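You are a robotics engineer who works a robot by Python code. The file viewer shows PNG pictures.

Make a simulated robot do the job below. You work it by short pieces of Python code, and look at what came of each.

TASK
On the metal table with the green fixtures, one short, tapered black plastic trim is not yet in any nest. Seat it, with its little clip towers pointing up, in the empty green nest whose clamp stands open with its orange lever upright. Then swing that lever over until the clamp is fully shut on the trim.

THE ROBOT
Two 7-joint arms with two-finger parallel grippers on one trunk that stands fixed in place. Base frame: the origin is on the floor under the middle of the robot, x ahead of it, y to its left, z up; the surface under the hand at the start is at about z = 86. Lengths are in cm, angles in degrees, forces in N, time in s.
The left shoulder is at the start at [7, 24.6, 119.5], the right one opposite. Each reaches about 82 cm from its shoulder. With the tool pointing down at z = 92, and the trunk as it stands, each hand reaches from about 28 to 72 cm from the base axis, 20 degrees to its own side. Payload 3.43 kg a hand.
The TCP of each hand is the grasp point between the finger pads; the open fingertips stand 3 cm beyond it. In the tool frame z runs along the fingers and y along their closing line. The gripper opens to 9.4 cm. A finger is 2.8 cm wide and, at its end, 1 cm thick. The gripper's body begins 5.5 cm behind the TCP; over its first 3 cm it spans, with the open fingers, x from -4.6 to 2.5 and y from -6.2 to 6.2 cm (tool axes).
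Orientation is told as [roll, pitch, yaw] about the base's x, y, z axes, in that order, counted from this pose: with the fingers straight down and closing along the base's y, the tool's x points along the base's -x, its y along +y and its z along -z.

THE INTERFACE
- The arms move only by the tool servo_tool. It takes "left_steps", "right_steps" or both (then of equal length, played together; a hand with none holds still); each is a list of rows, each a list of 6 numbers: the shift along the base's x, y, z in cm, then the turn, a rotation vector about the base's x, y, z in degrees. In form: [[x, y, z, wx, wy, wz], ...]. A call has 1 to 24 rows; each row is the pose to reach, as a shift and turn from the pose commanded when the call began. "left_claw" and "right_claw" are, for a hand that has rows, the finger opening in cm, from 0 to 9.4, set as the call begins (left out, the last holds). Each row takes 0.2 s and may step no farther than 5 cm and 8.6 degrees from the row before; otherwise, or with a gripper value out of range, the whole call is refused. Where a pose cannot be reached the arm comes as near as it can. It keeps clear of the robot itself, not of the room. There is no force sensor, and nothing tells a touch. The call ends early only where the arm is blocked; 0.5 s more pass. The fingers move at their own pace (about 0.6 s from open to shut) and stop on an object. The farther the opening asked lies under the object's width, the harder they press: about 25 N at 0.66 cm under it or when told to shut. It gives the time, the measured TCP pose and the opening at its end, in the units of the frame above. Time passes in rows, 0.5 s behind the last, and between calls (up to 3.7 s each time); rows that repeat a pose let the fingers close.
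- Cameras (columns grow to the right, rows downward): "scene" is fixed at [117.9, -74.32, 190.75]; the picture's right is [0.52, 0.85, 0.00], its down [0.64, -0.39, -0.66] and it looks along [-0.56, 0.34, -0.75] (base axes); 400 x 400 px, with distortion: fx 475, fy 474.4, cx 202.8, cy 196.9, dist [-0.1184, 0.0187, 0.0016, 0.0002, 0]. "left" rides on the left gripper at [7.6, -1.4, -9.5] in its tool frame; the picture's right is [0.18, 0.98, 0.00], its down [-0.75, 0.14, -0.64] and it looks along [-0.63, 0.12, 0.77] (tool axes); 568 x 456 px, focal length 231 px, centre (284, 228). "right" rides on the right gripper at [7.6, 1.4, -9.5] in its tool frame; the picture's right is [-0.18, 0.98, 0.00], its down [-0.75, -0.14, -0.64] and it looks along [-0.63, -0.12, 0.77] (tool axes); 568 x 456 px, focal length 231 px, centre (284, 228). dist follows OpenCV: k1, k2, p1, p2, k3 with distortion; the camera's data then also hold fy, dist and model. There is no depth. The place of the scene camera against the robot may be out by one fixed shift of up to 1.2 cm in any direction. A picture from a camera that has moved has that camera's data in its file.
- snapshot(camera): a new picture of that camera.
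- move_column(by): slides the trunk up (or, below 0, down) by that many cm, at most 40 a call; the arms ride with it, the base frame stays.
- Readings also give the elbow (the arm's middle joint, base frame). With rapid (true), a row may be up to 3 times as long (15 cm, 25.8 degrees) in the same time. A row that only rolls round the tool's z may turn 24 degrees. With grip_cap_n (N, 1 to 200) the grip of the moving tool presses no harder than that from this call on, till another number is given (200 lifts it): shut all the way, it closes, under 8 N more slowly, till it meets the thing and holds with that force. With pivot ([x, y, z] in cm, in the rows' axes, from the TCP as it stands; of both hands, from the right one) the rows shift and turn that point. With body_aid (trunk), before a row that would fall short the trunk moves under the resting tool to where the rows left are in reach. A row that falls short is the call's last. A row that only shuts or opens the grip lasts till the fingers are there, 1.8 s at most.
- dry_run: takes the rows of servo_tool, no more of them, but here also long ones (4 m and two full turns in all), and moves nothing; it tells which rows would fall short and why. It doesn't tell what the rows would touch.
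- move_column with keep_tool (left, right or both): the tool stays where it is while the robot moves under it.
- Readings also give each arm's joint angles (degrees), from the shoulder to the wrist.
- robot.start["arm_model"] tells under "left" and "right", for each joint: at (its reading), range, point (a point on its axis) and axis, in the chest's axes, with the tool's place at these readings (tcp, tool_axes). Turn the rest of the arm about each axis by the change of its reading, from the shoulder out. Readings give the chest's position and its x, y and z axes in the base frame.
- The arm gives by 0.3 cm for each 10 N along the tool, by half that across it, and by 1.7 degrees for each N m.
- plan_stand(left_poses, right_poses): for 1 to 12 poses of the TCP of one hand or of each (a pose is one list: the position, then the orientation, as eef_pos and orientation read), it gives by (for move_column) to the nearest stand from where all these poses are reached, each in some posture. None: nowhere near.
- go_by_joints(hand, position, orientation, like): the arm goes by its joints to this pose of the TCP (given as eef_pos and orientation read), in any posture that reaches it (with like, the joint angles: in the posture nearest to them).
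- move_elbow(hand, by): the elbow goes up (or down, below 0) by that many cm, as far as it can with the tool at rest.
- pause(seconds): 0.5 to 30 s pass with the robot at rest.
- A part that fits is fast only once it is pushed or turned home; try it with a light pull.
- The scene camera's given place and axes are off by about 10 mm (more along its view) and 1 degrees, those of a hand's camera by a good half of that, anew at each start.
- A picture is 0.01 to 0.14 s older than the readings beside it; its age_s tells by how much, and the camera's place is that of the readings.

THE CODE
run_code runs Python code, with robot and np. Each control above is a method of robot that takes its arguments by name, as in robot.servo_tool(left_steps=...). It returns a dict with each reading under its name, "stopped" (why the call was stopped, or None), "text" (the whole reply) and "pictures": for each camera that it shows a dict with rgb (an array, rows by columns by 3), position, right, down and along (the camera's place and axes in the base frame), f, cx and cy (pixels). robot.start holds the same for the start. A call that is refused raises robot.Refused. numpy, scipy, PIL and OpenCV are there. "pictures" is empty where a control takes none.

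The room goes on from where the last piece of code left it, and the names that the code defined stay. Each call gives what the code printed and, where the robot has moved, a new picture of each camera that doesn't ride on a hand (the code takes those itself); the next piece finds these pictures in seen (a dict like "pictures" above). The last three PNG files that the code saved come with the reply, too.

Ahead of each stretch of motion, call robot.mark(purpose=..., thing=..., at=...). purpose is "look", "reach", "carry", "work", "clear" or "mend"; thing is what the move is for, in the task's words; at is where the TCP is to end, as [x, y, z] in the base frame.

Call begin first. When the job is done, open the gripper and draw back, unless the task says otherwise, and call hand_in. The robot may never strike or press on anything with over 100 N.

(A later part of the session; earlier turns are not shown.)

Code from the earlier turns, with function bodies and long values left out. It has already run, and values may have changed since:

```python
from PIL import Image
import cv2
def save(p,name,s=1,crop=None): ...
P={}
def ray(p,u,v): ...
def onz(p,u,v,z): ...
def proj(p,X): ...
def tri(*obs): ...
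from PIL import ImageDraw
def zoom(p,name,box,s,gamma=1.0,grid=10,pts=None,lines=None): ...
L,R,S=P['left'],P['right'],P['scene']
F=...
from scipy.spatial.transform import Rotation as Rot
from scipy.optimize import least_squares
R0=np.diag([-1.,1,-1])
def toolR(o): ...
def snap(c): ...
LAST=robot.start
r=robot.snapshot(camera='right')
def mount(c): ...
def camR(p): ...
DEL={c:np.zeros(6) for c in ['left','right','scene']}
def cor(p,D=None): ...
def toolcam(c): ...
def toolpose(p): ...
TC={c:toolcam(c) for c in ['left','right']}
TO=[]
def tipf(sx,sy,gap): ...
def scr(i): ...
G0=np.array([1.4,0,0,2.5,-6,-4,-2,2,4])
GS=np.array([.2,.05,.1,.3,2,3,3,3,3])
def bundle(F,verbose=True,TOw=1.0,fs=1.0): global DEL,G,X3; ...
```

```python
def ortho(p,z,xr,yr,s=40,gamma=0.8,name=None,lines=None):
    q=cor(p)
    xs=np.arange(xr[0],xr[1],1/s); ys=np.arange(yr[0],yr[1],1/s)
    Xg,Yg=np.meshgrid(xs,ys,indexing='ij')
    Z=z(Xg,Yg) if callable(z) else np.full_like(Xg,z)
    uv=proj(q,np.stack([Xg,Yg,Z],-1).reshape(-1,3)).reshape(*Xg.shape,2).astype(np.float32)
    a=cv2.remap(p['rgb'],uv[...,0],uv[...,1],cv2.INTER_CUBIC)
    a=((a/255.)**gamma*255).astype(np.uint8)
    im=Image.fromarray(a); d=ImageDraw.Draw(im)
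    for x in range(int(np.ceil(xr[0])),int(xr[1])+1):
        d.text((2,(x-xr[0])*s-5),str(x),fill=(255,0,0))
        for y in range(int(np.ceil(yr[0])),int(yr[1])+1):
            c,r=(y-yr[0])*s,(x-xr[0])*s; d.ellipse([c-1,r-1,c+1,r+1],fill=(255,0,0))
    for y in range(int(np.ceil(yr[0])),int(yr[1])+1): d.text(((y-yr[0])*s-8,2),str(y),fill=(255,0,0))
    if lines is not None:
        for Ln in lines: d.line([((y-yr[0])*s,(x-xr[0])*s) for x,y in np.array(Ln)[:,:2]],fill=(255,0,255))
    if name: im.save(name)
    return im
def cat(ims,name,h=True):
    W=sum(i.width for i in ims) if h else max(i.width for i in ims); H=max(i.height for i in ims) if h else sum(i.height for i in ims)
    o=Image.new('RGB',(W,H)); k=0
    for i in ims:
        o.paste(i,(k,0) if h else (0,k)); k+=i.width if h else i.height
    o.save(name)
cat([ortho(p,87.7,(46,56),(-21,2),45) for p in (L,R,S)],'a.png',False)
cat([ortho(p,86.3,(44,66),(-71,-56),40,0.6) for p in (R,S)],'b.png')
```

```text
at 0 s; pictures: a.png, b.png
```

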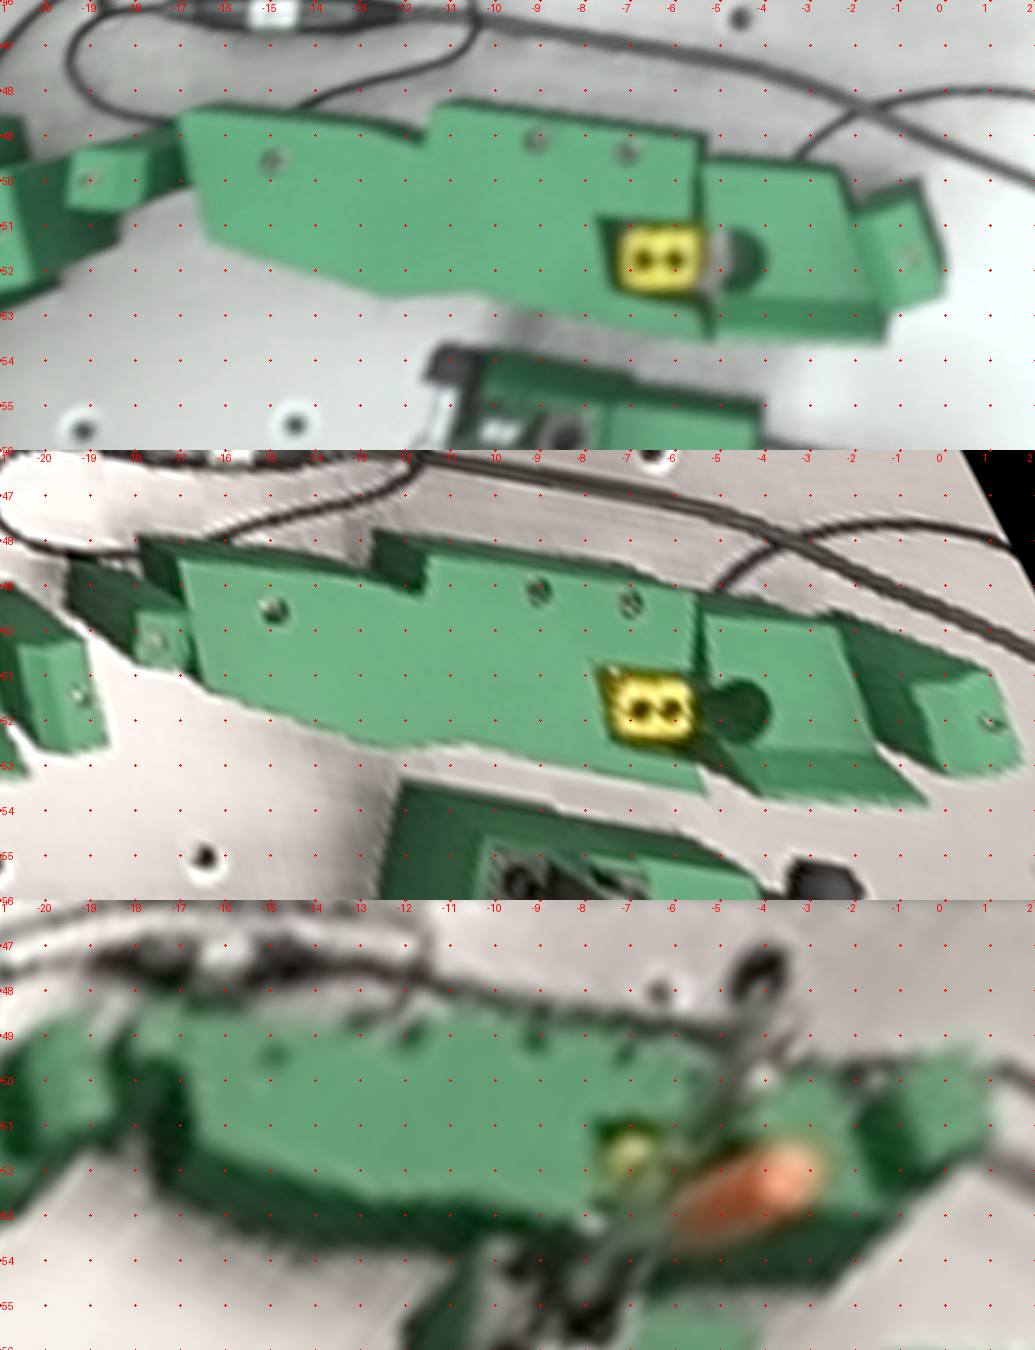

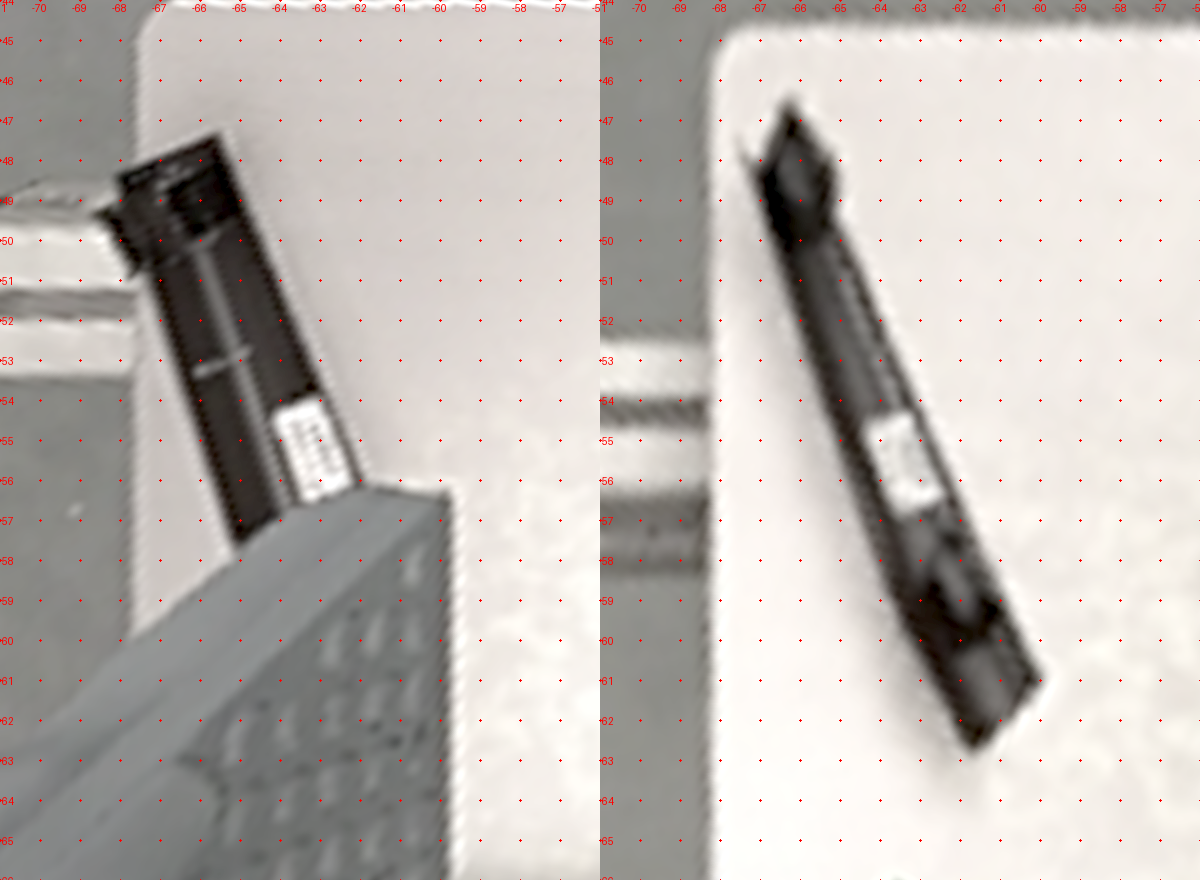

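```python
CMD={}
for c in ['left','right']:
    o,Rt=toolpose(P[c]); CMD[c]=[o,Rt]; print(c,o,Rot.from_matrix(Rt@R0.T).as_euler('xyz',degrees=True))
CMD['right'][1]=toolR([0,0,0]); CMD['left'][1]=toolR([0,0,0])
def rows_to(c,wps,vmax=3.5,wmax=7.0,ease=True,n=None):
    # wps: list of (pos, R); smooth path through them, eased at both ends
    p0,Rc=CMD[c]; ps=[np.array(p0)]+[np.array(w[0],float) for w in wps]; Rs=[Rc]+[w[1] for w in wps]
    cost=[max(np.linalg.norm(ps[i+1]-ps[i])/vmax,np.degrees(Rot.from_matrix(Rs[i+1]@Rs[i].T).magnitude())/wmax,1e-6) for i in range(len(wps))]
    cum=np.r_[0,np.cumsum(cost)]
    if n is None: n=max(1,int(np.ceil(cum[-1]*(1.2 if ease else 1))))
    t=np.arange(1,n+1)/n
    if ease and n>2:
        tt=np.linspace(0,1,1001); v=np.minimum(1,np.minimum(tt,1-tt)/0.15+0.0); s=np.cumsum(v); s/=s[-1]; t=np.interp(t,tt,s); t[-1]=1
    rows=[]
    for x in t*cum[-1]:
        i=min(np.searchsorted(cum,x,side='right')-1,len(wps)-1); a=(x-cum[i])/cost[i]
        p=ps[i]*(1-a)+ps[i+1]*a
        Rr=Rot.from_rotvec(Rot.from_matrix(Rs[i+1]@Rs[i].T).as_rotvec()*a).as_matrix()@Rs[i]
        rows.append(list(map(float,np.r_[p-p0,np.degrees(Rot.from_matrix(Rr@Rc.T).as_rotvec())])))
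    return rows
def run(c,rows,claw=None,**kw):
    global LAST
    a={c+'_steps':rows}
    if claw is not None: a[c+'_claw']=claw
    r=robot.servo_tool(**a,**kw); LAST=r
    e=np.array(rows[-1]); CMD[c]=[CMD[c][0]+e[:3],Rot.from_rotvec(np.radians(e[3:])).as_matrix()@CMD[c][1]]
    print('stopped',r['stopped'],'pos',r[c+'_eef_pos'],'ori',r[c+'_orientation'],'gap',r[c+'_finger_gap'],'cmd',CMD[c][0].round(2),'elbow',r[c+'_elbow'],'J',r[c+'_joint angles'])
    return r
def snap(c):
    p=dict(robot.snapshot(camera=c)['pictures'][c]); p['cam']=c
    if c!='scene':
        p['gap']=LAST[c+'_finger_gap']; o,Rt=toolpose(p); print('snap',c,o.round(2),Rot.from_matrix(Rt@R0.T).as_euler('xyz',degrees=True).round(2))
    return p
rows=rows_to('right',[([48.5,-57.5,103],toolR([0,0,14]))])
full=rows_to('right',[([48.5,-57.5,103],toolR([0,0,14])),([52,-64.7,98],toolR([0,0,20])),([52,-64.7,89],toolR([0,0,20]))])
print(robot.dry_run(right_steps=full)['text'])
print(robot.plan_stand(right_poses=[[52,-64.7,89,0,0,20],[50,-12.5,91,0,0,83]])['text'])
```

```text
left [ 51.29159382   2.62403193 112.59039757] [ 0.00469752 -0.00213162 -0.05085811]
right [ 42.23350681 -38.74981725 118.44774904] [-0.06051098  0.02816516 -0.07382199]
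every row is in reach
by: None
at 0 s; pictures: scene
```

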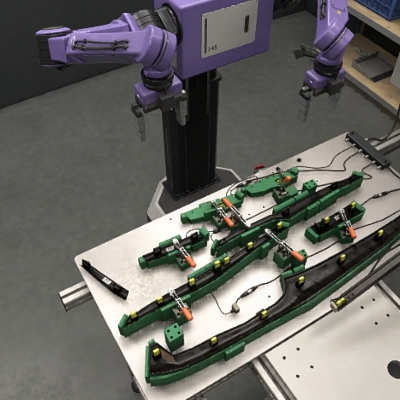

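```python
for pose in [[52,-64.7,89,0,0,20],[50,-12.5,91,0,0,83],[50,-12.5,91,0,0,-97],[52,-64.7,89,0,0,-160],[50,-12.5,91,0,0,60]]:
    print(pose,robot.plan_stand(right_poses=[pose])['text'])
print('left')
for pose in [[50,-12.5,91,0,0,83],[50,-12.5,91,0,0,-97],[51,-5,91,0,0,-97]]:
    print(pose,robot.plan_stand(left_poses=[pose])['text'])
def longrow(c,p,o): return list(map(float,np.r_[np.array(p)-CMD[c][0],np.degrees(Rot.from_matrix(toolR(o)@CMD[c][1].T).as_rotvec())]))
print(robot.dry_run(right_steps=[longrow('right',*w) for w in [([52,-64.7,98],[0,0,20]),([52,-64.7,89],[0,0,20]),([52,-64.7,100],[0,0,20]),([46,-14,100],[0,0,83]),([50,-12.5,91],[0,0,83])]])['text'])
```

```text
[52, -64.7, 89, 0, 0, 20] by: None
[50, -12.5, 91, 0, 0, 83] by: 0.0
[50, -12.5, 91, 0, 0, -97] by: 0.0
[52, -64.7, 89, 0, 0, -160] by: None
[50, -12.5, 91, 0, 0, 60] by: 0.0
left
[50, -12.5, 91, 0, 0, 83] by: -10.0
[50, -12.5, 91, 0, 0, -97] by: -10.0
[51, -5, 91, 0, 0, -97] by: -10.0
every row is in reach
at 0 s; pictures: scene
```

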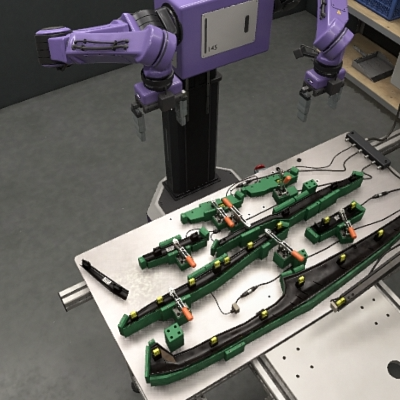

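```python
robot.mark(purpose='reach',thing='short tapered black trim',at=[52,-64.7,89])
r=run('right',rows_to('right',[([48.5,-59.5,101],toolR([0,0,15]))]))
R1=snap('right'); save(R1,'a.png',2)
uv=proj(cor(R1),[[47,-68,86],[63,-60,86],[47,-64,86],[63,-64,88]]); print(uv)
b=(int(uv[:,0].min()-25),int(uv[:,1].min()-15),int(uv[:,0].max()+25),int(uv[:,1].max()+15))
zoom(R1,'b.png',b,7,0.5)
```

```text
stopped None pos [48.55, -59.32, 100.92] ori [0.2, 0.0, 14.8] gap 9.41 cmd [ 48.5 -59.5 101. ] elbow [15.83, -52.34, 123.45] J [126.8, 74.8, 43.4, 71.5, 71.6, 99.7, 126.7]
snap right [ 48.5  -59.44 101.05] [ 0.13 -0.   14.68]
[[189.35209192 108.42273923]
 [271.95057511 242.62297281]
 [234.40120929 111.85135772]
 [240.11576523 251.85652677]]
at 2 s; pictures: scene, a.png, b.png
```

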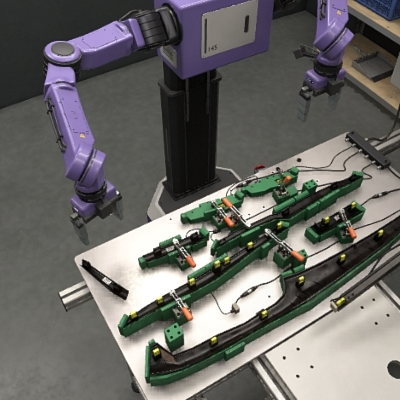

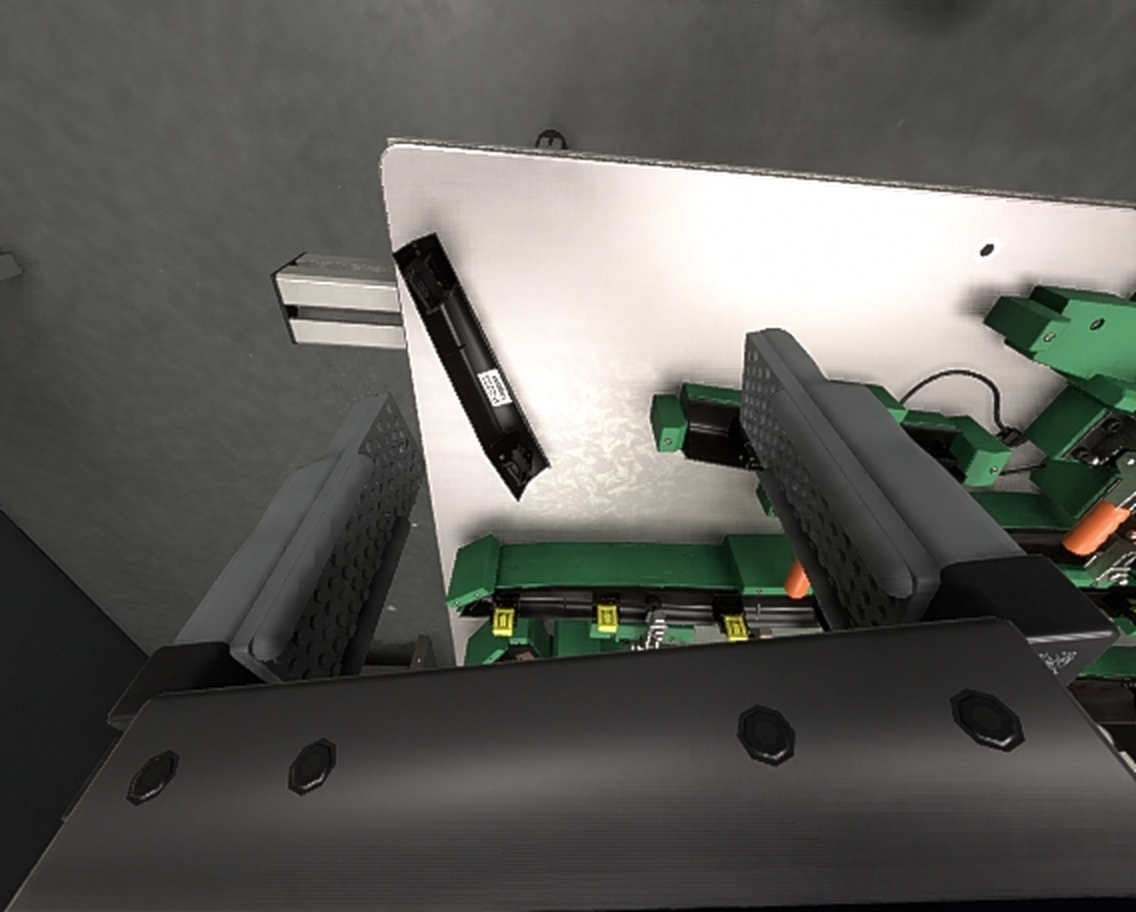

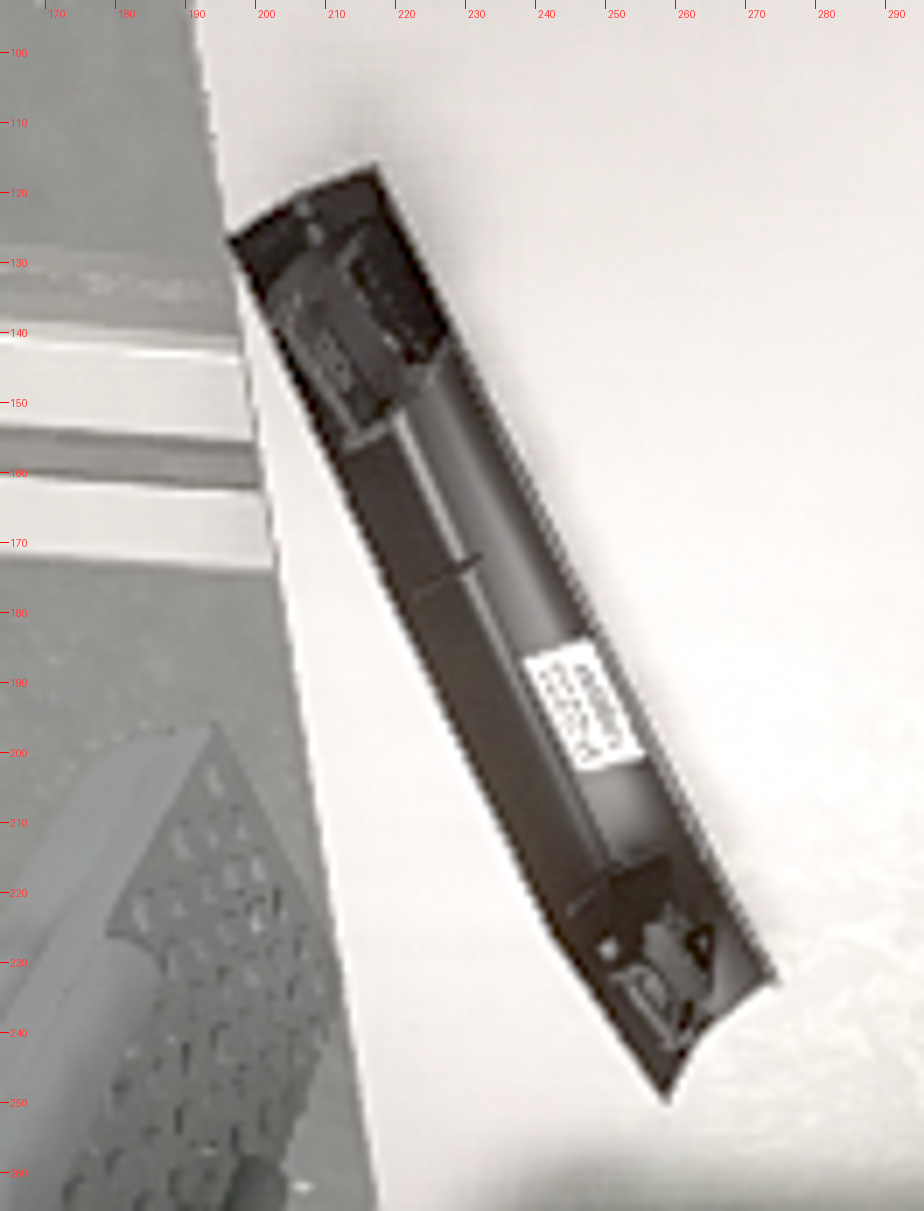

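```python
zoom(R1,'a.png',(440,100,568,260),6,0.7)
F.update({
'nA':[(R,142.7,159),(R1,217.2,115.7)],
'nB':[(R,133.3,167),(R1,195.5,127),(S,79,264.3)],
'wA':[(R1,274.5,233),(S,128.2,290.8)],
'wB':[(R1,258.7,250.3),(S,125,299.6)],
'kink':[(R1,242.5,226),(S,112.5,292.5)],
'l1':[(R1,238.3,186.7),(R,169.3,191)],
'l2':[(R1,247.7,184),(R,173.7,188.3),(S,104.8,276.5)],
'l3':[(R1,255.5,200.3),(R,182.3,197),(S,111.3,281)],
'l4':[(R1,246,203),(R,178,199.7)],
'label':[(R,176,194),(S,106.4,280.3),(R1,246.8,193.5)],
'holeE':[(R,281.3,124.7),(S,170.3,218.8),(R1,493.2,124.6)],
})
bundle(F)
```

```text
cost 15.83622596929131
left [-0.13  0.29 -0.22 -0.6  -0.24 -0.02]
right [-0.04 -0.72  1.73 -0.02  0.22  0.01]
scene [ 0.01  0.56  0.21 -1.22  0.5  -0.12]
G [ 1.33  0.02 -0.01  2.47 -6.23 -3.81 -2.08  2.13  3.86] [[-0.5, -0.6], [-0.4, 0.5], [0.0, -0.4], [0.6, -0.7], [-0.1, 0.8], [1.0, 1.0], [-1.6, -0.0], [0.1, -0.3], [0.2, 0.3], [0.1, -0.1], [-0.1, 0.1], [-0.2, 0.0], [-0.1, -0.6], [-0.1, -0.3], [0.1, 0.1], [0.3, 0.5]]
holeA [46.54 -4.91 85.77] [[0.1, -0.2], [-0.0, 0.3], [-0.1, -0.1]]
holeB [ 56.19 -20.34  85.9 ] [[-0.1, 0.1], [-0.0, -0.2], [0.4, 0.0]]
holeC [ 56.04 -15.34  85.88] [[-0.0, 0.2], [0.1, -0.1], [-0.3, 0.1]]
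holeD [56.22  4.49 85.83] [[0.1, 0.1], [-0.2, -0.1], [-0.0, -0.4]]
s1 [ 49.55 -14.94  87.87] [[-0.1, -0.0], [0.2, -0.1], [0.1, 0.5]]
s2 [49.09 -9.07 87.86] [[-0.1, -0.1], [0.2, 0.0], [0.0, 0.4]]
s3 [49.36 -7.07 87.88] [[0.1, -0.1], [-0.0, 0.2], [-0.2, -0.1]]
e1 [ 49.72 -18.21  89.21] [[0.0, -0.0], [-0.0, 0.0]]
e2 [51.26 -0.74 89.58] [[-0.0, 0.0], [0.0, -0.0]]
y1 [51.75 -6.74 87.79] [[-0.0, 0.0], [0.0, -0.0]]
y2 [51.75 -6.06 87.76] [[-0.0, 0.1], [0.0, -0.1]]
tip [57.97 -9.72 96.74] [[0.1, -0.6], [-0.1, 0.6], [0.4, -0.1]]
pad [52.07 -8.66 94.42] [[-0.0, 0.3], [-0.0, -0.3], [-0.2, -0.2]]
label [ 55.29 -63.07  86.44] [[0.0, 0.0], [0.1, -0.1], [-0.1, -0.0]]
holeE [ 46.37 -39.9   86.09] [[0.2, 0.2], [-0.1, -0.2], [-0.1, -0.1]]
nA [ 47.39 -65.48  86.38] [[-0.1, -0.2], [0.0, 0.1]]
nB [ 48.14 -67.22  87.48] [[-0.0, 0.0], [-0.1, -0.0], [0.4, 0.0]]
wA [ 60.83 -59.7   86.58] [[-0.1, -0.0], [0.1, -0.1]]
wB [ 63.12 -61.61  87.55] [[0.1, 0.0], [-0.1, 0.0]]
kink [ 59.5  -63.58  87.12] [[0.4, 0.1], [-1.1, 0.2]]
l1 [ 54.33 -63.92  86.67] [[0.0, -0.1], [-0.0, 0.3]]
l2 [ 54.07 -62.94  86.41] [[-0.1, -0.2], [0.0, 0.3], [0.2, -0.1]]
l3 [ 56.11 -62.11  86.47] [[-0.1, 0.1], [0.1, -0.1], [0.1, -0.1]]
l4 [ 56.46 -63.17  86.63] [[-0.0, 0.1], [0.0, -0.2]]
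at 2 s; pictures: a.png
```

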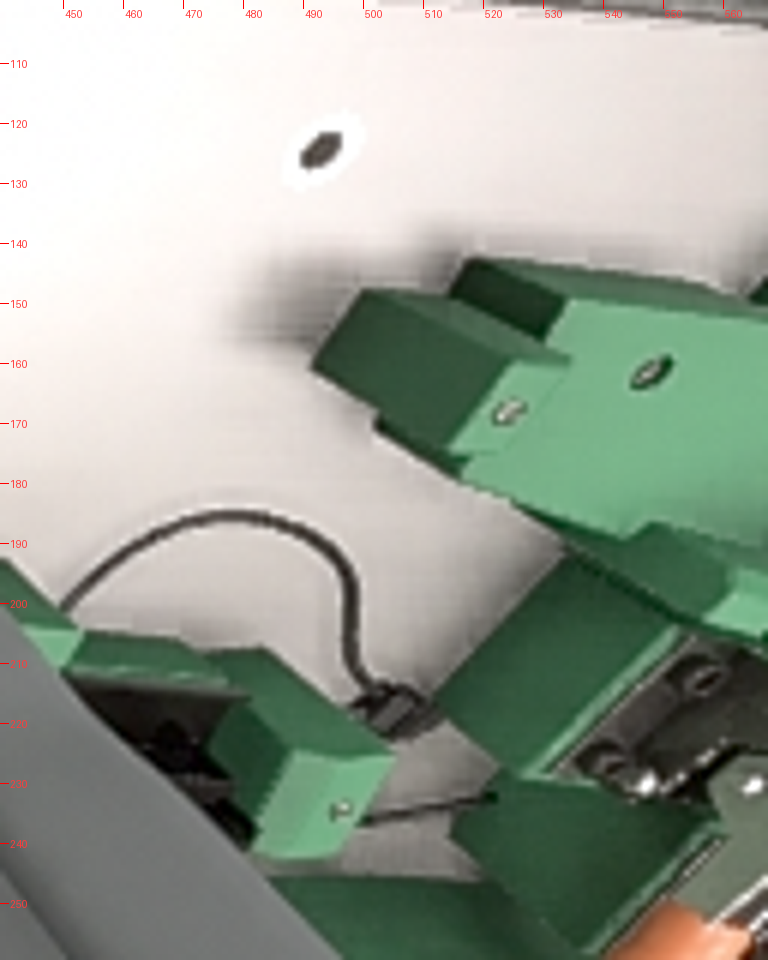

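```python
r=run('right',rows_to('right',[([52.15,-64.7,93.5],toolR([0,0,20.5]))],vmax=2.5),claw=5.0)
R2=snap('right'); save(R2,'a.png',2)
print(r['chest position'])
zoom(R2,'b.png',(220,70,350,310),5,0.5)
```

```text
stopped None pos [52.2, -64.68, 93.33] ori [0.1, -0.2, 20.6] gap 5.06 cmd [ 52.15 -64.7   93.5 ] elbow [24.18, -48.6, 120.4] J [99.5, 59.0, 48.8, 39.5, 94.1, 87.5, 108.1]
snap right [ 52.09 -64.6   93.35] [ 0.12 -0.21 20.62]
[-0.05, -0.1, 119.51]
at 4 s; pictures: scene, a.png, b.png
```

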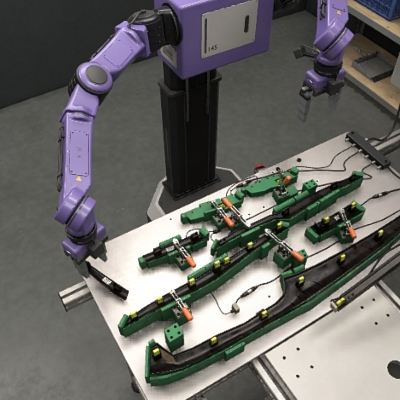

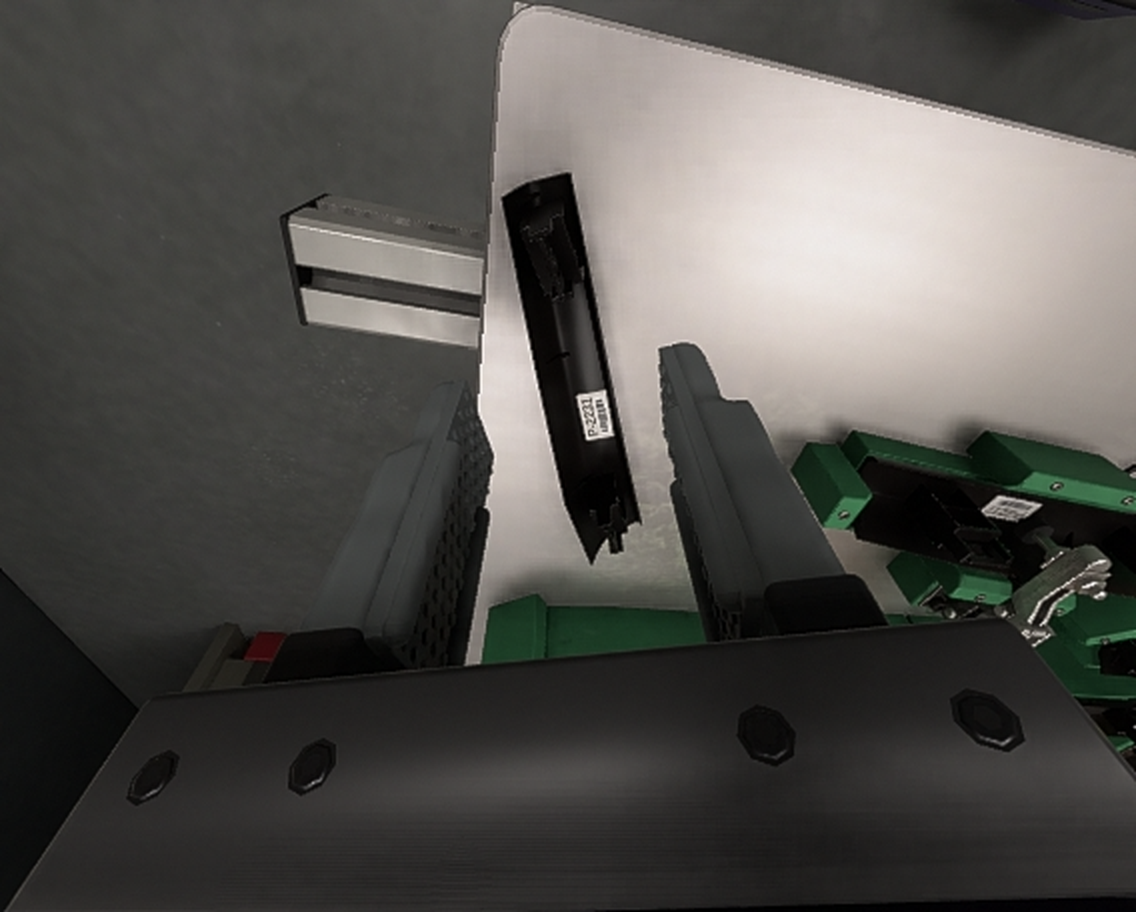

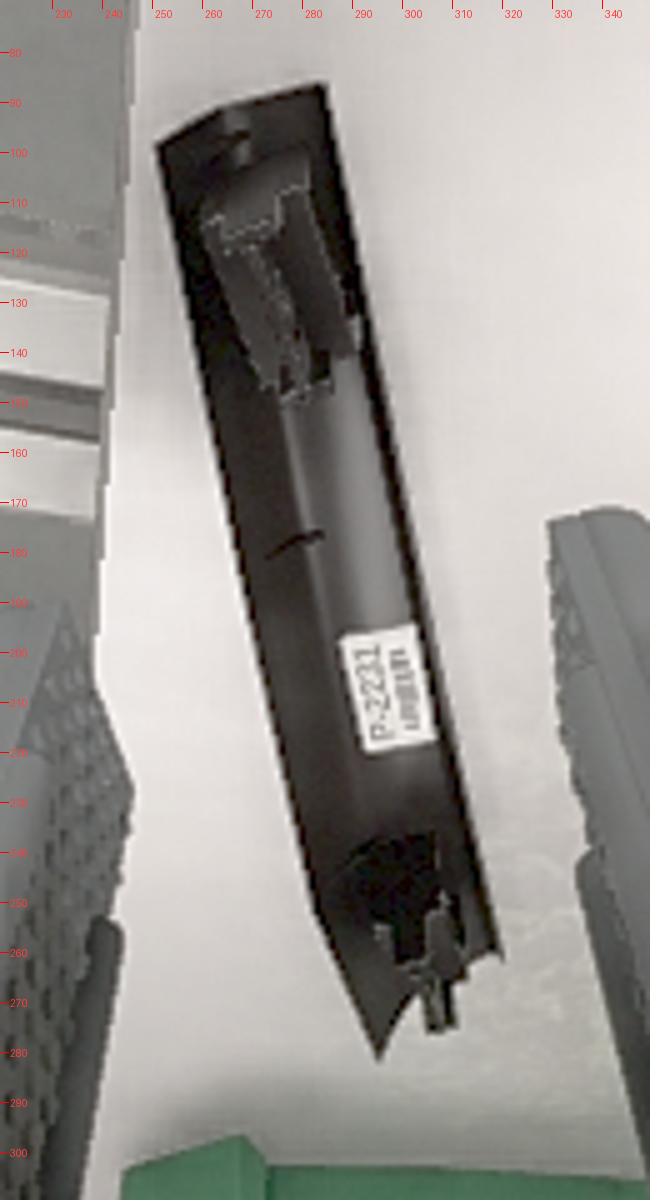

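```python
zoom(R2,'a.png',(240,75,310,160),12,0.45,grid=5)
zoom(R2,'b.png',(265,185,345,290),10,0.45,grid=5)
zoom(R2,'c.png',(385,200,568,330),6,0.6,grid=10)
```

```text
at 4 s; pictures: a.png, b.png, c.png
```

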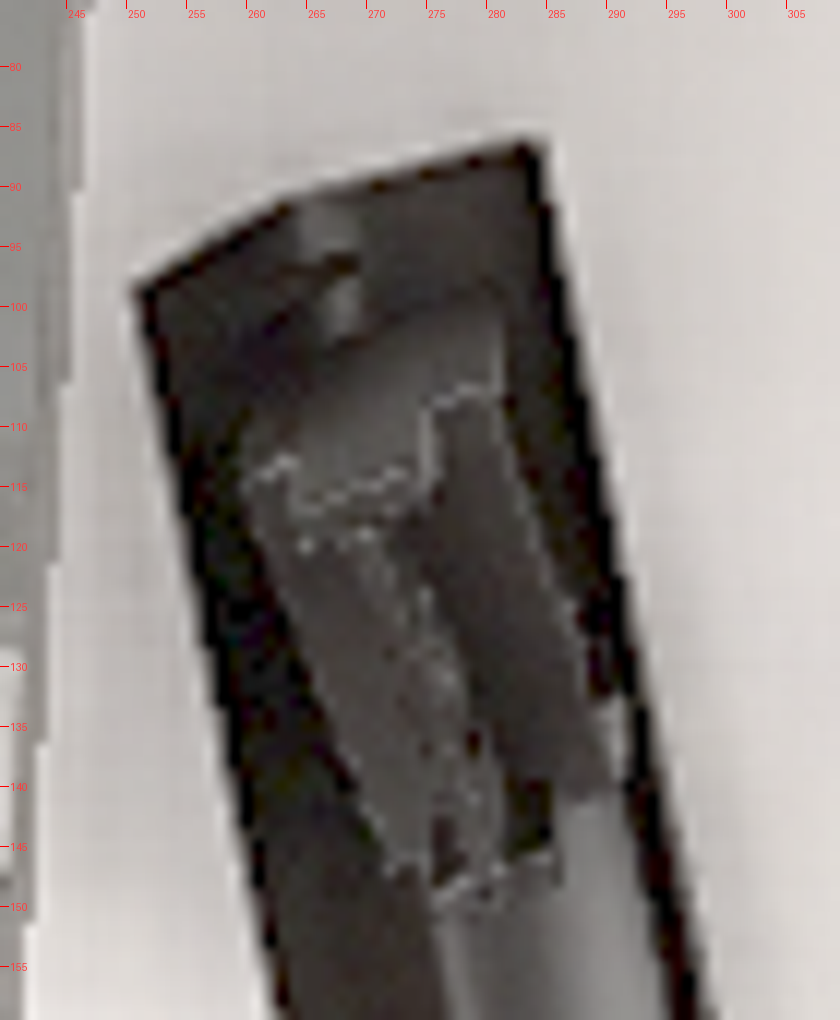

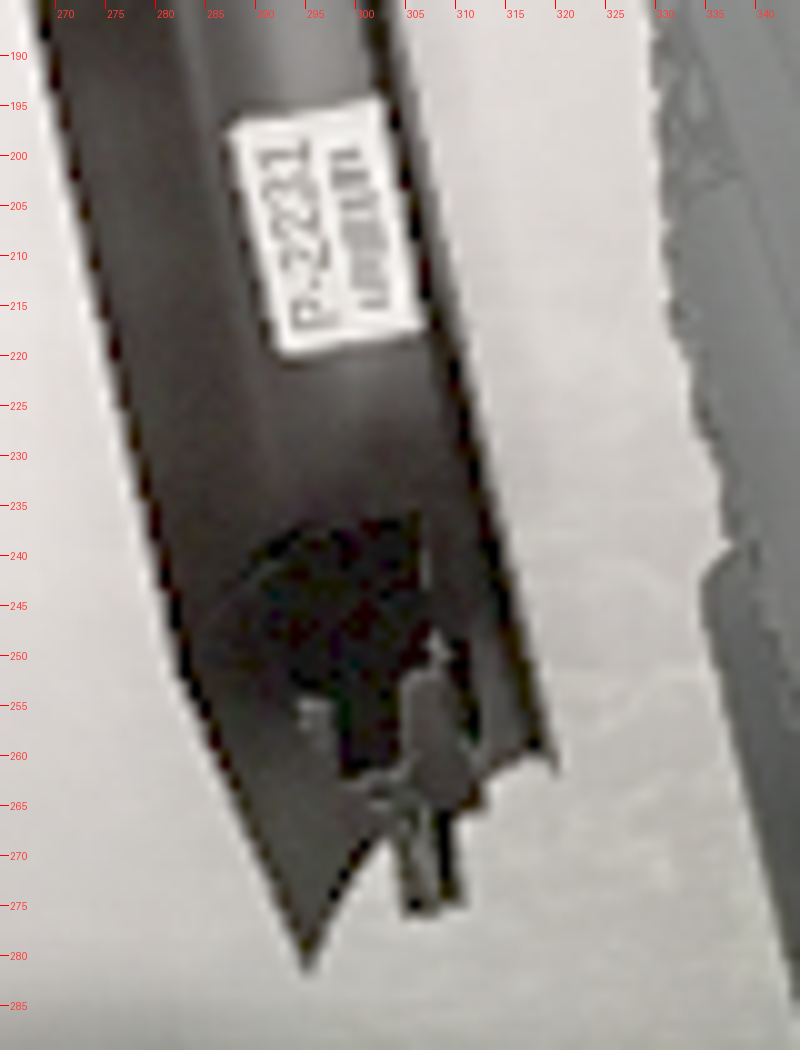

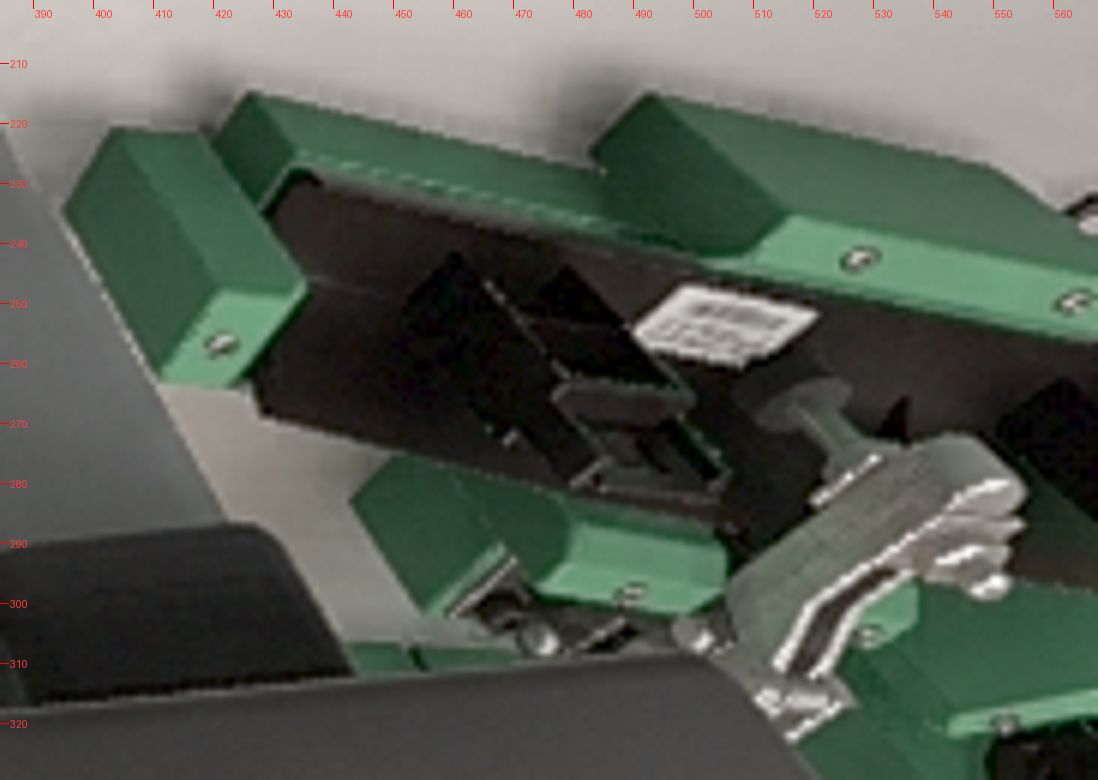

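```python
for k,uv in {'nA':(284.9,85.6),'nB':(250.2,98.5),'wA':(320,261),'wB':(295.2,282.3),'kink':(282,252),'l1':(287.3,196.5),'l2':(302.7,194),'l3':(307,217.6),'l4':(292.5,220.5),'label':(297.5,207.3)}.items(): F[k].append((R2,*uv))
F['nM']=[(R1,206.5,119.8),(R2,263.5,90.8)]
F['kink']=[(R1,242.5,226),(R2,282,252)]
F['m1']=[(R,219.6,195.6),(R1,334.6,220.6),(R2,421.4,256.8)]
F['m2']=[(R,257,178.8),(R2,527.8,242.4)]
F['m3']=[(R,275.2,176.6),(R2,563.5,249.7)]
F['m4']=[(R,318,185),(R1,496.5,234.5)]
F['m5']=[(R,299.6,144.6),(R1,524.3,168.1)]
F['m6']=[(R,317.7,136.8),(R1,548,161.4)]
for sx,sy,u,v in [(1,1,329,173.5),(1,-1,232.3,189.7),(-1,-1,246.6,228)]: TO.append(('right',tipf(sx,sy,5.03),u,v,1.0))
bundle(F)
```

```text
cost 76.55006382298103
left [-0.21  0.46 -0.22  0.18  0.05  0.16]
right [-0.05 -0.58  1.74  0.6   0.28 -0.06]
scene [ 0.23  0.94  0.42 -0.98  0.36 -0.14]
G [ 1.33  0.03 -0.    2.34 -6.25 -3.85 -2.12  2.11  3.86] [[-0.5, -0.7], [-0.7, 0.6], [0.0, -0.4], [0.6, -0.6], [-0.1, 1.1], [0.8, 1.5], [-1.8, 0.2], [0.1, 0.1], [0.2, 0.7], [0.2, 0.2], [-0.1, -0.0], [-0.2, -0.3], [-0.1, -0.3], [-0.2, -0.2], [0.1, -0.2], [0.4, 0.1], [-0.0, -0.0], [0.4, -0.2], [0.1, -0.5]]
holeA [46.17 -4.84 85.79] [[0.2, -0.2], [-0.1, 0.3], [-0.1, -0.2]]
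holeB [ 55.84 -20.25  85.78] [[-0.1, 0.1], [-0.0, -0.3], [0.3, 0.0]]
holeC [ 55.68 -15.26  85.77] [[-0.0, 0.2], [0.1, -0.2], [-0.4, 0.1]]
holeD [55.84  4.57 85.77] [[0.1, 0.1], [-0.2, -0.0], [-0.0, -0.4]]
s1 [ 49.21 -14.87  87.84] [[-0.1, -0.0], [0.2, -0.1], [0.1, 0.4]]
s2 [48.75 -9.   87.85] [[-0.1, -0.1], [0.1, 0.0], [0.0, 0.3]]
s3 [49.02 -7.   87.87] [[0.1, -0.1], [-0.1, 0.2], [-0.2, -0.2]]
e1 [ 49.41 -18.14  89.18] [[0.0, -0.0], [-0.0, 0.0]]
e2 [50.93 -0.67 89.57] [[0.0, -0.1], [-0.0, 0.1]]
y1 [51.41 -6.66 87.76] [[0.0, -0.0], [-0.0, 0.0]]
y2 [51.41 -5.98 87.74] [[-0.0, 0.0], [0.0, -0.0]]
tip [57.72 -9.66 96.66] [[0.0, -0.7], [0.0, 0.7], [0.5, 0.1]]
pad [51.81 -8.61 94.4 ] [[0.0, 0.2], [-0.0, -0.2], [-0.2, -0.1]]
label [ 55.01 -63.01  86.29] [[-0.1, 0.2], [-0.0, -0.0], [0.5, -1.5], [-0.3, 0.6]]
holeE [ 46.19 -39.86  86.02] [[0.2, 1.0], [-0.0, 0.2], [0.0, -0.5]]
nA [ 47.14 -65.44  86.43] [[-0.5, 0.3], [0.4, -1.2], [-0.1, 0.4]]
nB [ 47.89 -67.16  87.49] [[-0.4, 0.4], [0.4, -1.7], [0.3, -0.2], [-0.2, 0.5]]
wA [ 60.56 -59.64  86.41] [[0.4, -1.1], [-0.0, -0.0], [-0.3, 0.6]]
wB [ 62.88 -61.56  87.36] [[0.4, -0.9], [-0.2, 0.2], [-0.2, 0.5]]
kink [ 59.02 -63.53  87.34] [[0.3, -0.6], [-0.2, 0.4]]
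l1 [ 54.18 -63.96  86.3 ] [[0.1, -1.9], [0.1, 0.3], [-0.1, 0.5]]
l2 [ 53.78 -62.88  86.27] [[0.5, -1.9], [-0.2, 0.4], [0.1, -0.1], [-0.3, 0.5]]
l3 [ 55.85 -62.05  86.32] [[0.4, -1.3], [-0.1, 0.0], [-0.0, -0.0], [-0.3, 0.7]]
l4 [ 56.27 -63.15  86.4 ] [[0.3, -1.1], [-0.0, 0.1], [-0.2, 0.5]]
nM [ 47.63 -66.55  86.24] [[-0.3, -1.0], [0.1, 0.5]]
m1 [ 55.81 -53.45  89.22] [[0.2, 2.3], [-0.0, -2.3], [0.0, 0.3]]
m2 [ 53.56 -45.73  88.57] [[-0.0, -0.1], [-0.0, 0.1]]
m3 [ 53.71 -42.43  88.62] [[-0.0, -0.1], [-0.0, 0.0]]
m4 [ 56.42 -35.15  89.6 ] [[0.0, 0.9], [0.1, -0.4]]
m5 [ 48.9  -37.37  89.18] [[0.1, 1.4], [0.0, -0.5]]
m6 [ 48.53 -34.3   88.04] [[0.1, 0.9], [0.0, -0.4]]
at 4 s; pictures: none, as the robot has not moved
```

```python
from scipy.sparse import lil_matrix
def cor(p,D=None,E=None):
    d=(D or DEL)[p['cam']]; e=E if E is not None else p.get('E',np.zeros(6)); M=camR(p); q=dict(p)
    M=M@Rot.from_rotvec(np.radians(e[3:])).as_matrix()
    q['position']=np.array(p['position'])+e[:3]+M@d[:3]
    M2=M@Rot.from_rotvec(np.radians(d[3:])).as_matrix()
    q['right'],q['down'],q['along']=M2.T
    return q
LEVEL=[['holeA','holeB','holeC','holeD','holeE'],['s1','s2','s3']]
def bundle(F,verbose=True):
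    global DEL,X3,G
    keys=[k for k in F if len(F[k])>=2]
    X0=np.array([tri(*[(cor(p),u,v) for p,u,v in F[k]])[0] for k in keys])
    pics=list({id(p):p for k in keys for p,u,v in F[k]}.values()); n=len(pics)
    ob=[[(i,u,v) for i,k in enumerate(keys) for q,u,v in F[k] if q is p] for p in pics]
    oi=[np.array([o[0] for o in b]) for b in ob]; ouv=[np.array([o[1:] for o in b]) for b in ob]
    cs=['left','right','scene']
    sig={'left':[.7,.7,1.2,.6,.6,.6],'right':[.7,.7,1.2,.6,.6,.6],'scene':[1.2,1.2,2,1,1,1]}
    def res(x,det=False):
        D={c:x[6*i:6*i+6] for i,c in enumerate(cs)}; g=x[18:27]; E=x[27:27+6*n].reshape(n,6); X=x[27+6*n:].reshape(-1,3)
        out=[D[c]/np.array(sig[c]) for c in cs]+[(g-G0)/GS]+[(E/np.array([.07,.07,.07,.15,.15,.15])).ravel()]
        dd={k:[] for k in keys}
        for j,p in enumerate(pics):
            e=proj(cor(p,D,E[j]),X[oi[j]])-ouv[j]; out.append(e.ravel()/0.4)
            if det:
                for i,ee in zip(oi[j],e): dd[keys[i]].append(ee.round(1).tolist())
        for lv in LEVEL:
            z=np.array([X[keys.index(k),2] for k in lv if k in keys]); out.append((z-z.mean())/0.05)
        tc={c:cor(TC[c],D) for c in TC}; dd['tool']=[]
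        for c,fn,u,v,s in TO:
            e=proj(tc[c],fn(g))[0]-[u,v]; out.append(e/s); dd['tool'].append(e.round(1).tolist())
        return dd if det else np.concatenate(out)
    x0=np.concatenate([DEL[c] for c in cs]+[G]+[p.get('E',np.zeros(6)) for p in pics]+[X0.ravel()])
    s=least_squares(res,x0,loss='soft_l1',f_scale=2.0)
    x=s.x; DEL={c:x[6*i:6*i+6].copy() for i,c in enumerate(cs)}; G=x[18:27]; X3=dict(zip(keys,x[27+6*n:].reshape(-1,3)))
    for j,p in enumerate(pics): p['E']=x[27+6*j:33+6*j].copy(); print(p['cam'],p['E'].round(2))
    dd=res(x,True)
    print('cost',s.cost)
    for c in cs: print(c,DEL[c].round(2))
    print('G',G.round(2),dd['tool'])
    if verbose:
        for k in keys: print(k,X3[k].round(2),dd[k])
bundle(F)
o,Rt=toolpose(R2)
for k in ['nA','nB','nM','wA','wB','kink']: print(k,(Rt.T@(X3[k]-o-R2['E'][:3])).round(2))
```

```text
left [-0.02 -0.01  0.    0.05 -0.04  0.02]
right [ 0.02  0.03  0.02 -0.05  0.02  0.06]
scene [ 0.   -0.   -0.   -0.02  0.01 -0.  ]
right [-0.05  0.02 -0.08  0.09  0.03 -0.01]
right [ 0.05 -0.03  0.05 -0.05 -0.01  0.02]
cost 30.64377658140755
left [-0.14  0.37 -0.25 -0.33 -0.2   0.02]
right [-0.03 -0.62  1.7   0.42  0.16 -0.  ]
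scene [-0.01  0.84  0.35 -1.01  0.46 -0.18]
G [ 1.33  0.04 -0.01  2.42 -6.28 -3.82 -2.08  2.13  3.87] [[-0.5, -0.4], [-0.5, 0.8], [-0.1, -0.3], [0.6, -0.4], [-0.1, 0.5], [0.9, 0.9], [-1.5, -0.3], [0.2, -0.4], [0.1, 0.4], [0.1, -0.0], [-0.0, -0.0], [-0.1, -0.2], [-0.0, -0.5], [-0.1, -0.2], [0.1, 0.1], [0.2, 0.5], [-0.1, 0.1], [0.3, 0.1], [0.2, -0.2]]
holeA [46.35 -4.93 85.97] [[0.1, -0.2], [0.0, 0.3], [-0.1, -0.2]]
holeB [ 55.97 -20.33  85.98] [[-0.0, 0.0], [-0.1, -0.2], [0.3, -0.0]]
holeC [ 55.82 -15.34  85.97] [[0.0, 0.2], [0.1, -0.1], [-0.4, 0.0]]
holeD [56.01  4.44 85.97] [[0.1, 0.1], [-0.1, -0.1], [-0.1, -0.3]]
s1 [ 49.35 -14.93  88.01] [[-0.1, -0.0], [0.2, -0.1], [0.1, 0.4]]
s2 [48.9  -9.07 88.01] [[-0.1, -0.1], [0.2, 0.0], [0.1, 0.4]]
s3 [49.17 -7.08 88.02] [[0.1, -0.1], [-0.1, 0.1], [-0.1, -0.2]]
e1 [ 49.53 -18.19  89.35] [[0.0, -0.0], [-0.0, 0.0]]
e2 [51.08 -0.77 89.71] [[-0.0, 0.1], [0.0, -0.1]]
y1 [51.56 -6.75 87.92] [[-0.0, 0.0], [0.0, -0.0]]
y2 [51.56 -6.07 87.9 ] [[-0.0, 0.1], [0.0, -0.1]]
tip [57.82 -9.74 96.81] [[0.0, -0.6], [-0.0, 0.6], [0.4, 0.0]]
pad [51.92 -8.68 94.53] [[-0.0, 0.3], [-0.0, -0.4], [-0.2, -0.1]]
label [ 55.06 -63.04  86.32] [[-0.0, -0.1], [-0.0, -0.0], [0.1, -0.1], [-0.1, 0.1]]
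holeE [ 46.17 -39.85  85.98] [[0.0, -0.0], [-0.0, 0.1], [0.0, 0.0]]
nA [ 47.19 -65.46  86.32] [[-0.2, -0.1], [0.2, 0.2], [-0.1, -0.1]]
nB [ 47.94 -67.19  87.43] [[-0.1, 0.0], [0.3, -0.0], [0.1, -0.1], [-0.1, 0.0]]
wA [ 60.6  -59.67  86.45] [[-0.1, -0.0], [0.1, 0.1], [-0.1, -0.0]]
wB [ 62.9  -61.6   87.42] [[-0.3, 0.1], [0.0, 0.3], [0.1, -0.2]]
kink [ 58.98 -63.56  87.44] [[-0.2, 0.5], [0.2, -0.3]]
l1 [ 54.24 -63.99  86.32] [[0.2, 0.1], [-0.3, -0.4], [0.1, 0.2]]
l2 [ 53.84 -62.91  86.3 ] [[-0.1, 0.2], [0.1, -0.1], [0.2, -0.4], [-0.1, 0.2]]
l3 [ 55.89 -62.07  86.35] [[0.0, -0.3], [-0.0, -0.0], [0.1, 0.0], [-0.1, 0.1]]
l4 [ 56.31 -63.18  86.44] [[0.0, -0.2], [-0.1, 0.2], [0.0, -0.0]]
nM [ 47.73 -66.61  85.86] [[0.0, 0.1], [-0.0, -0.1]]
m1 [ 55.89 -53.46  89.28] [[0.3, 2.1], [-0.3, -0.6], [0.2, 0.0]]
m2 [ 53.66 -45.75  88.64] [[-0.0, -0.2], [-0.0, 0.1]]
m3 [ 53.82 -42.44  88.68] [[-0.0, -0.2], [-0.0, 0.1]]
m4 [ 56.43 -35.14  89.56] [[-0.0, -0.1], [-0.0, 0.1]]
m5 [ 48.88 -37.35  89.13] [[0.0, 0.2], [0.0, -0.1]]
m6 [ 48.53 -34.29  88.  ] [[-0.0, -0.1], [-0.0, 0.1]]
nA [4.95 0.96 7.07]
nB [ 4.85 -0.93  5.95]
nM [ 4.85 -0.31  7.53]
wA [-9.64  1.65  6.99]
wB [-11.12  -0.96   6.02]
kink [-6.76 -1.42  5.99]
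at 4 s; pictures: none, as the robot has not moved
```

```python
zoom(R1,'a.png',(188,108,240,168),16,0.4,grid=5)
zoom(R,'b.png',(128,152,165,190),22,0.4,grid=5)
zoom(R1,'c.png',(235,205,280,255),18,0.4,grid=5)
```

```text
at 4 s; pictures: a.png, b.png, c.png
```

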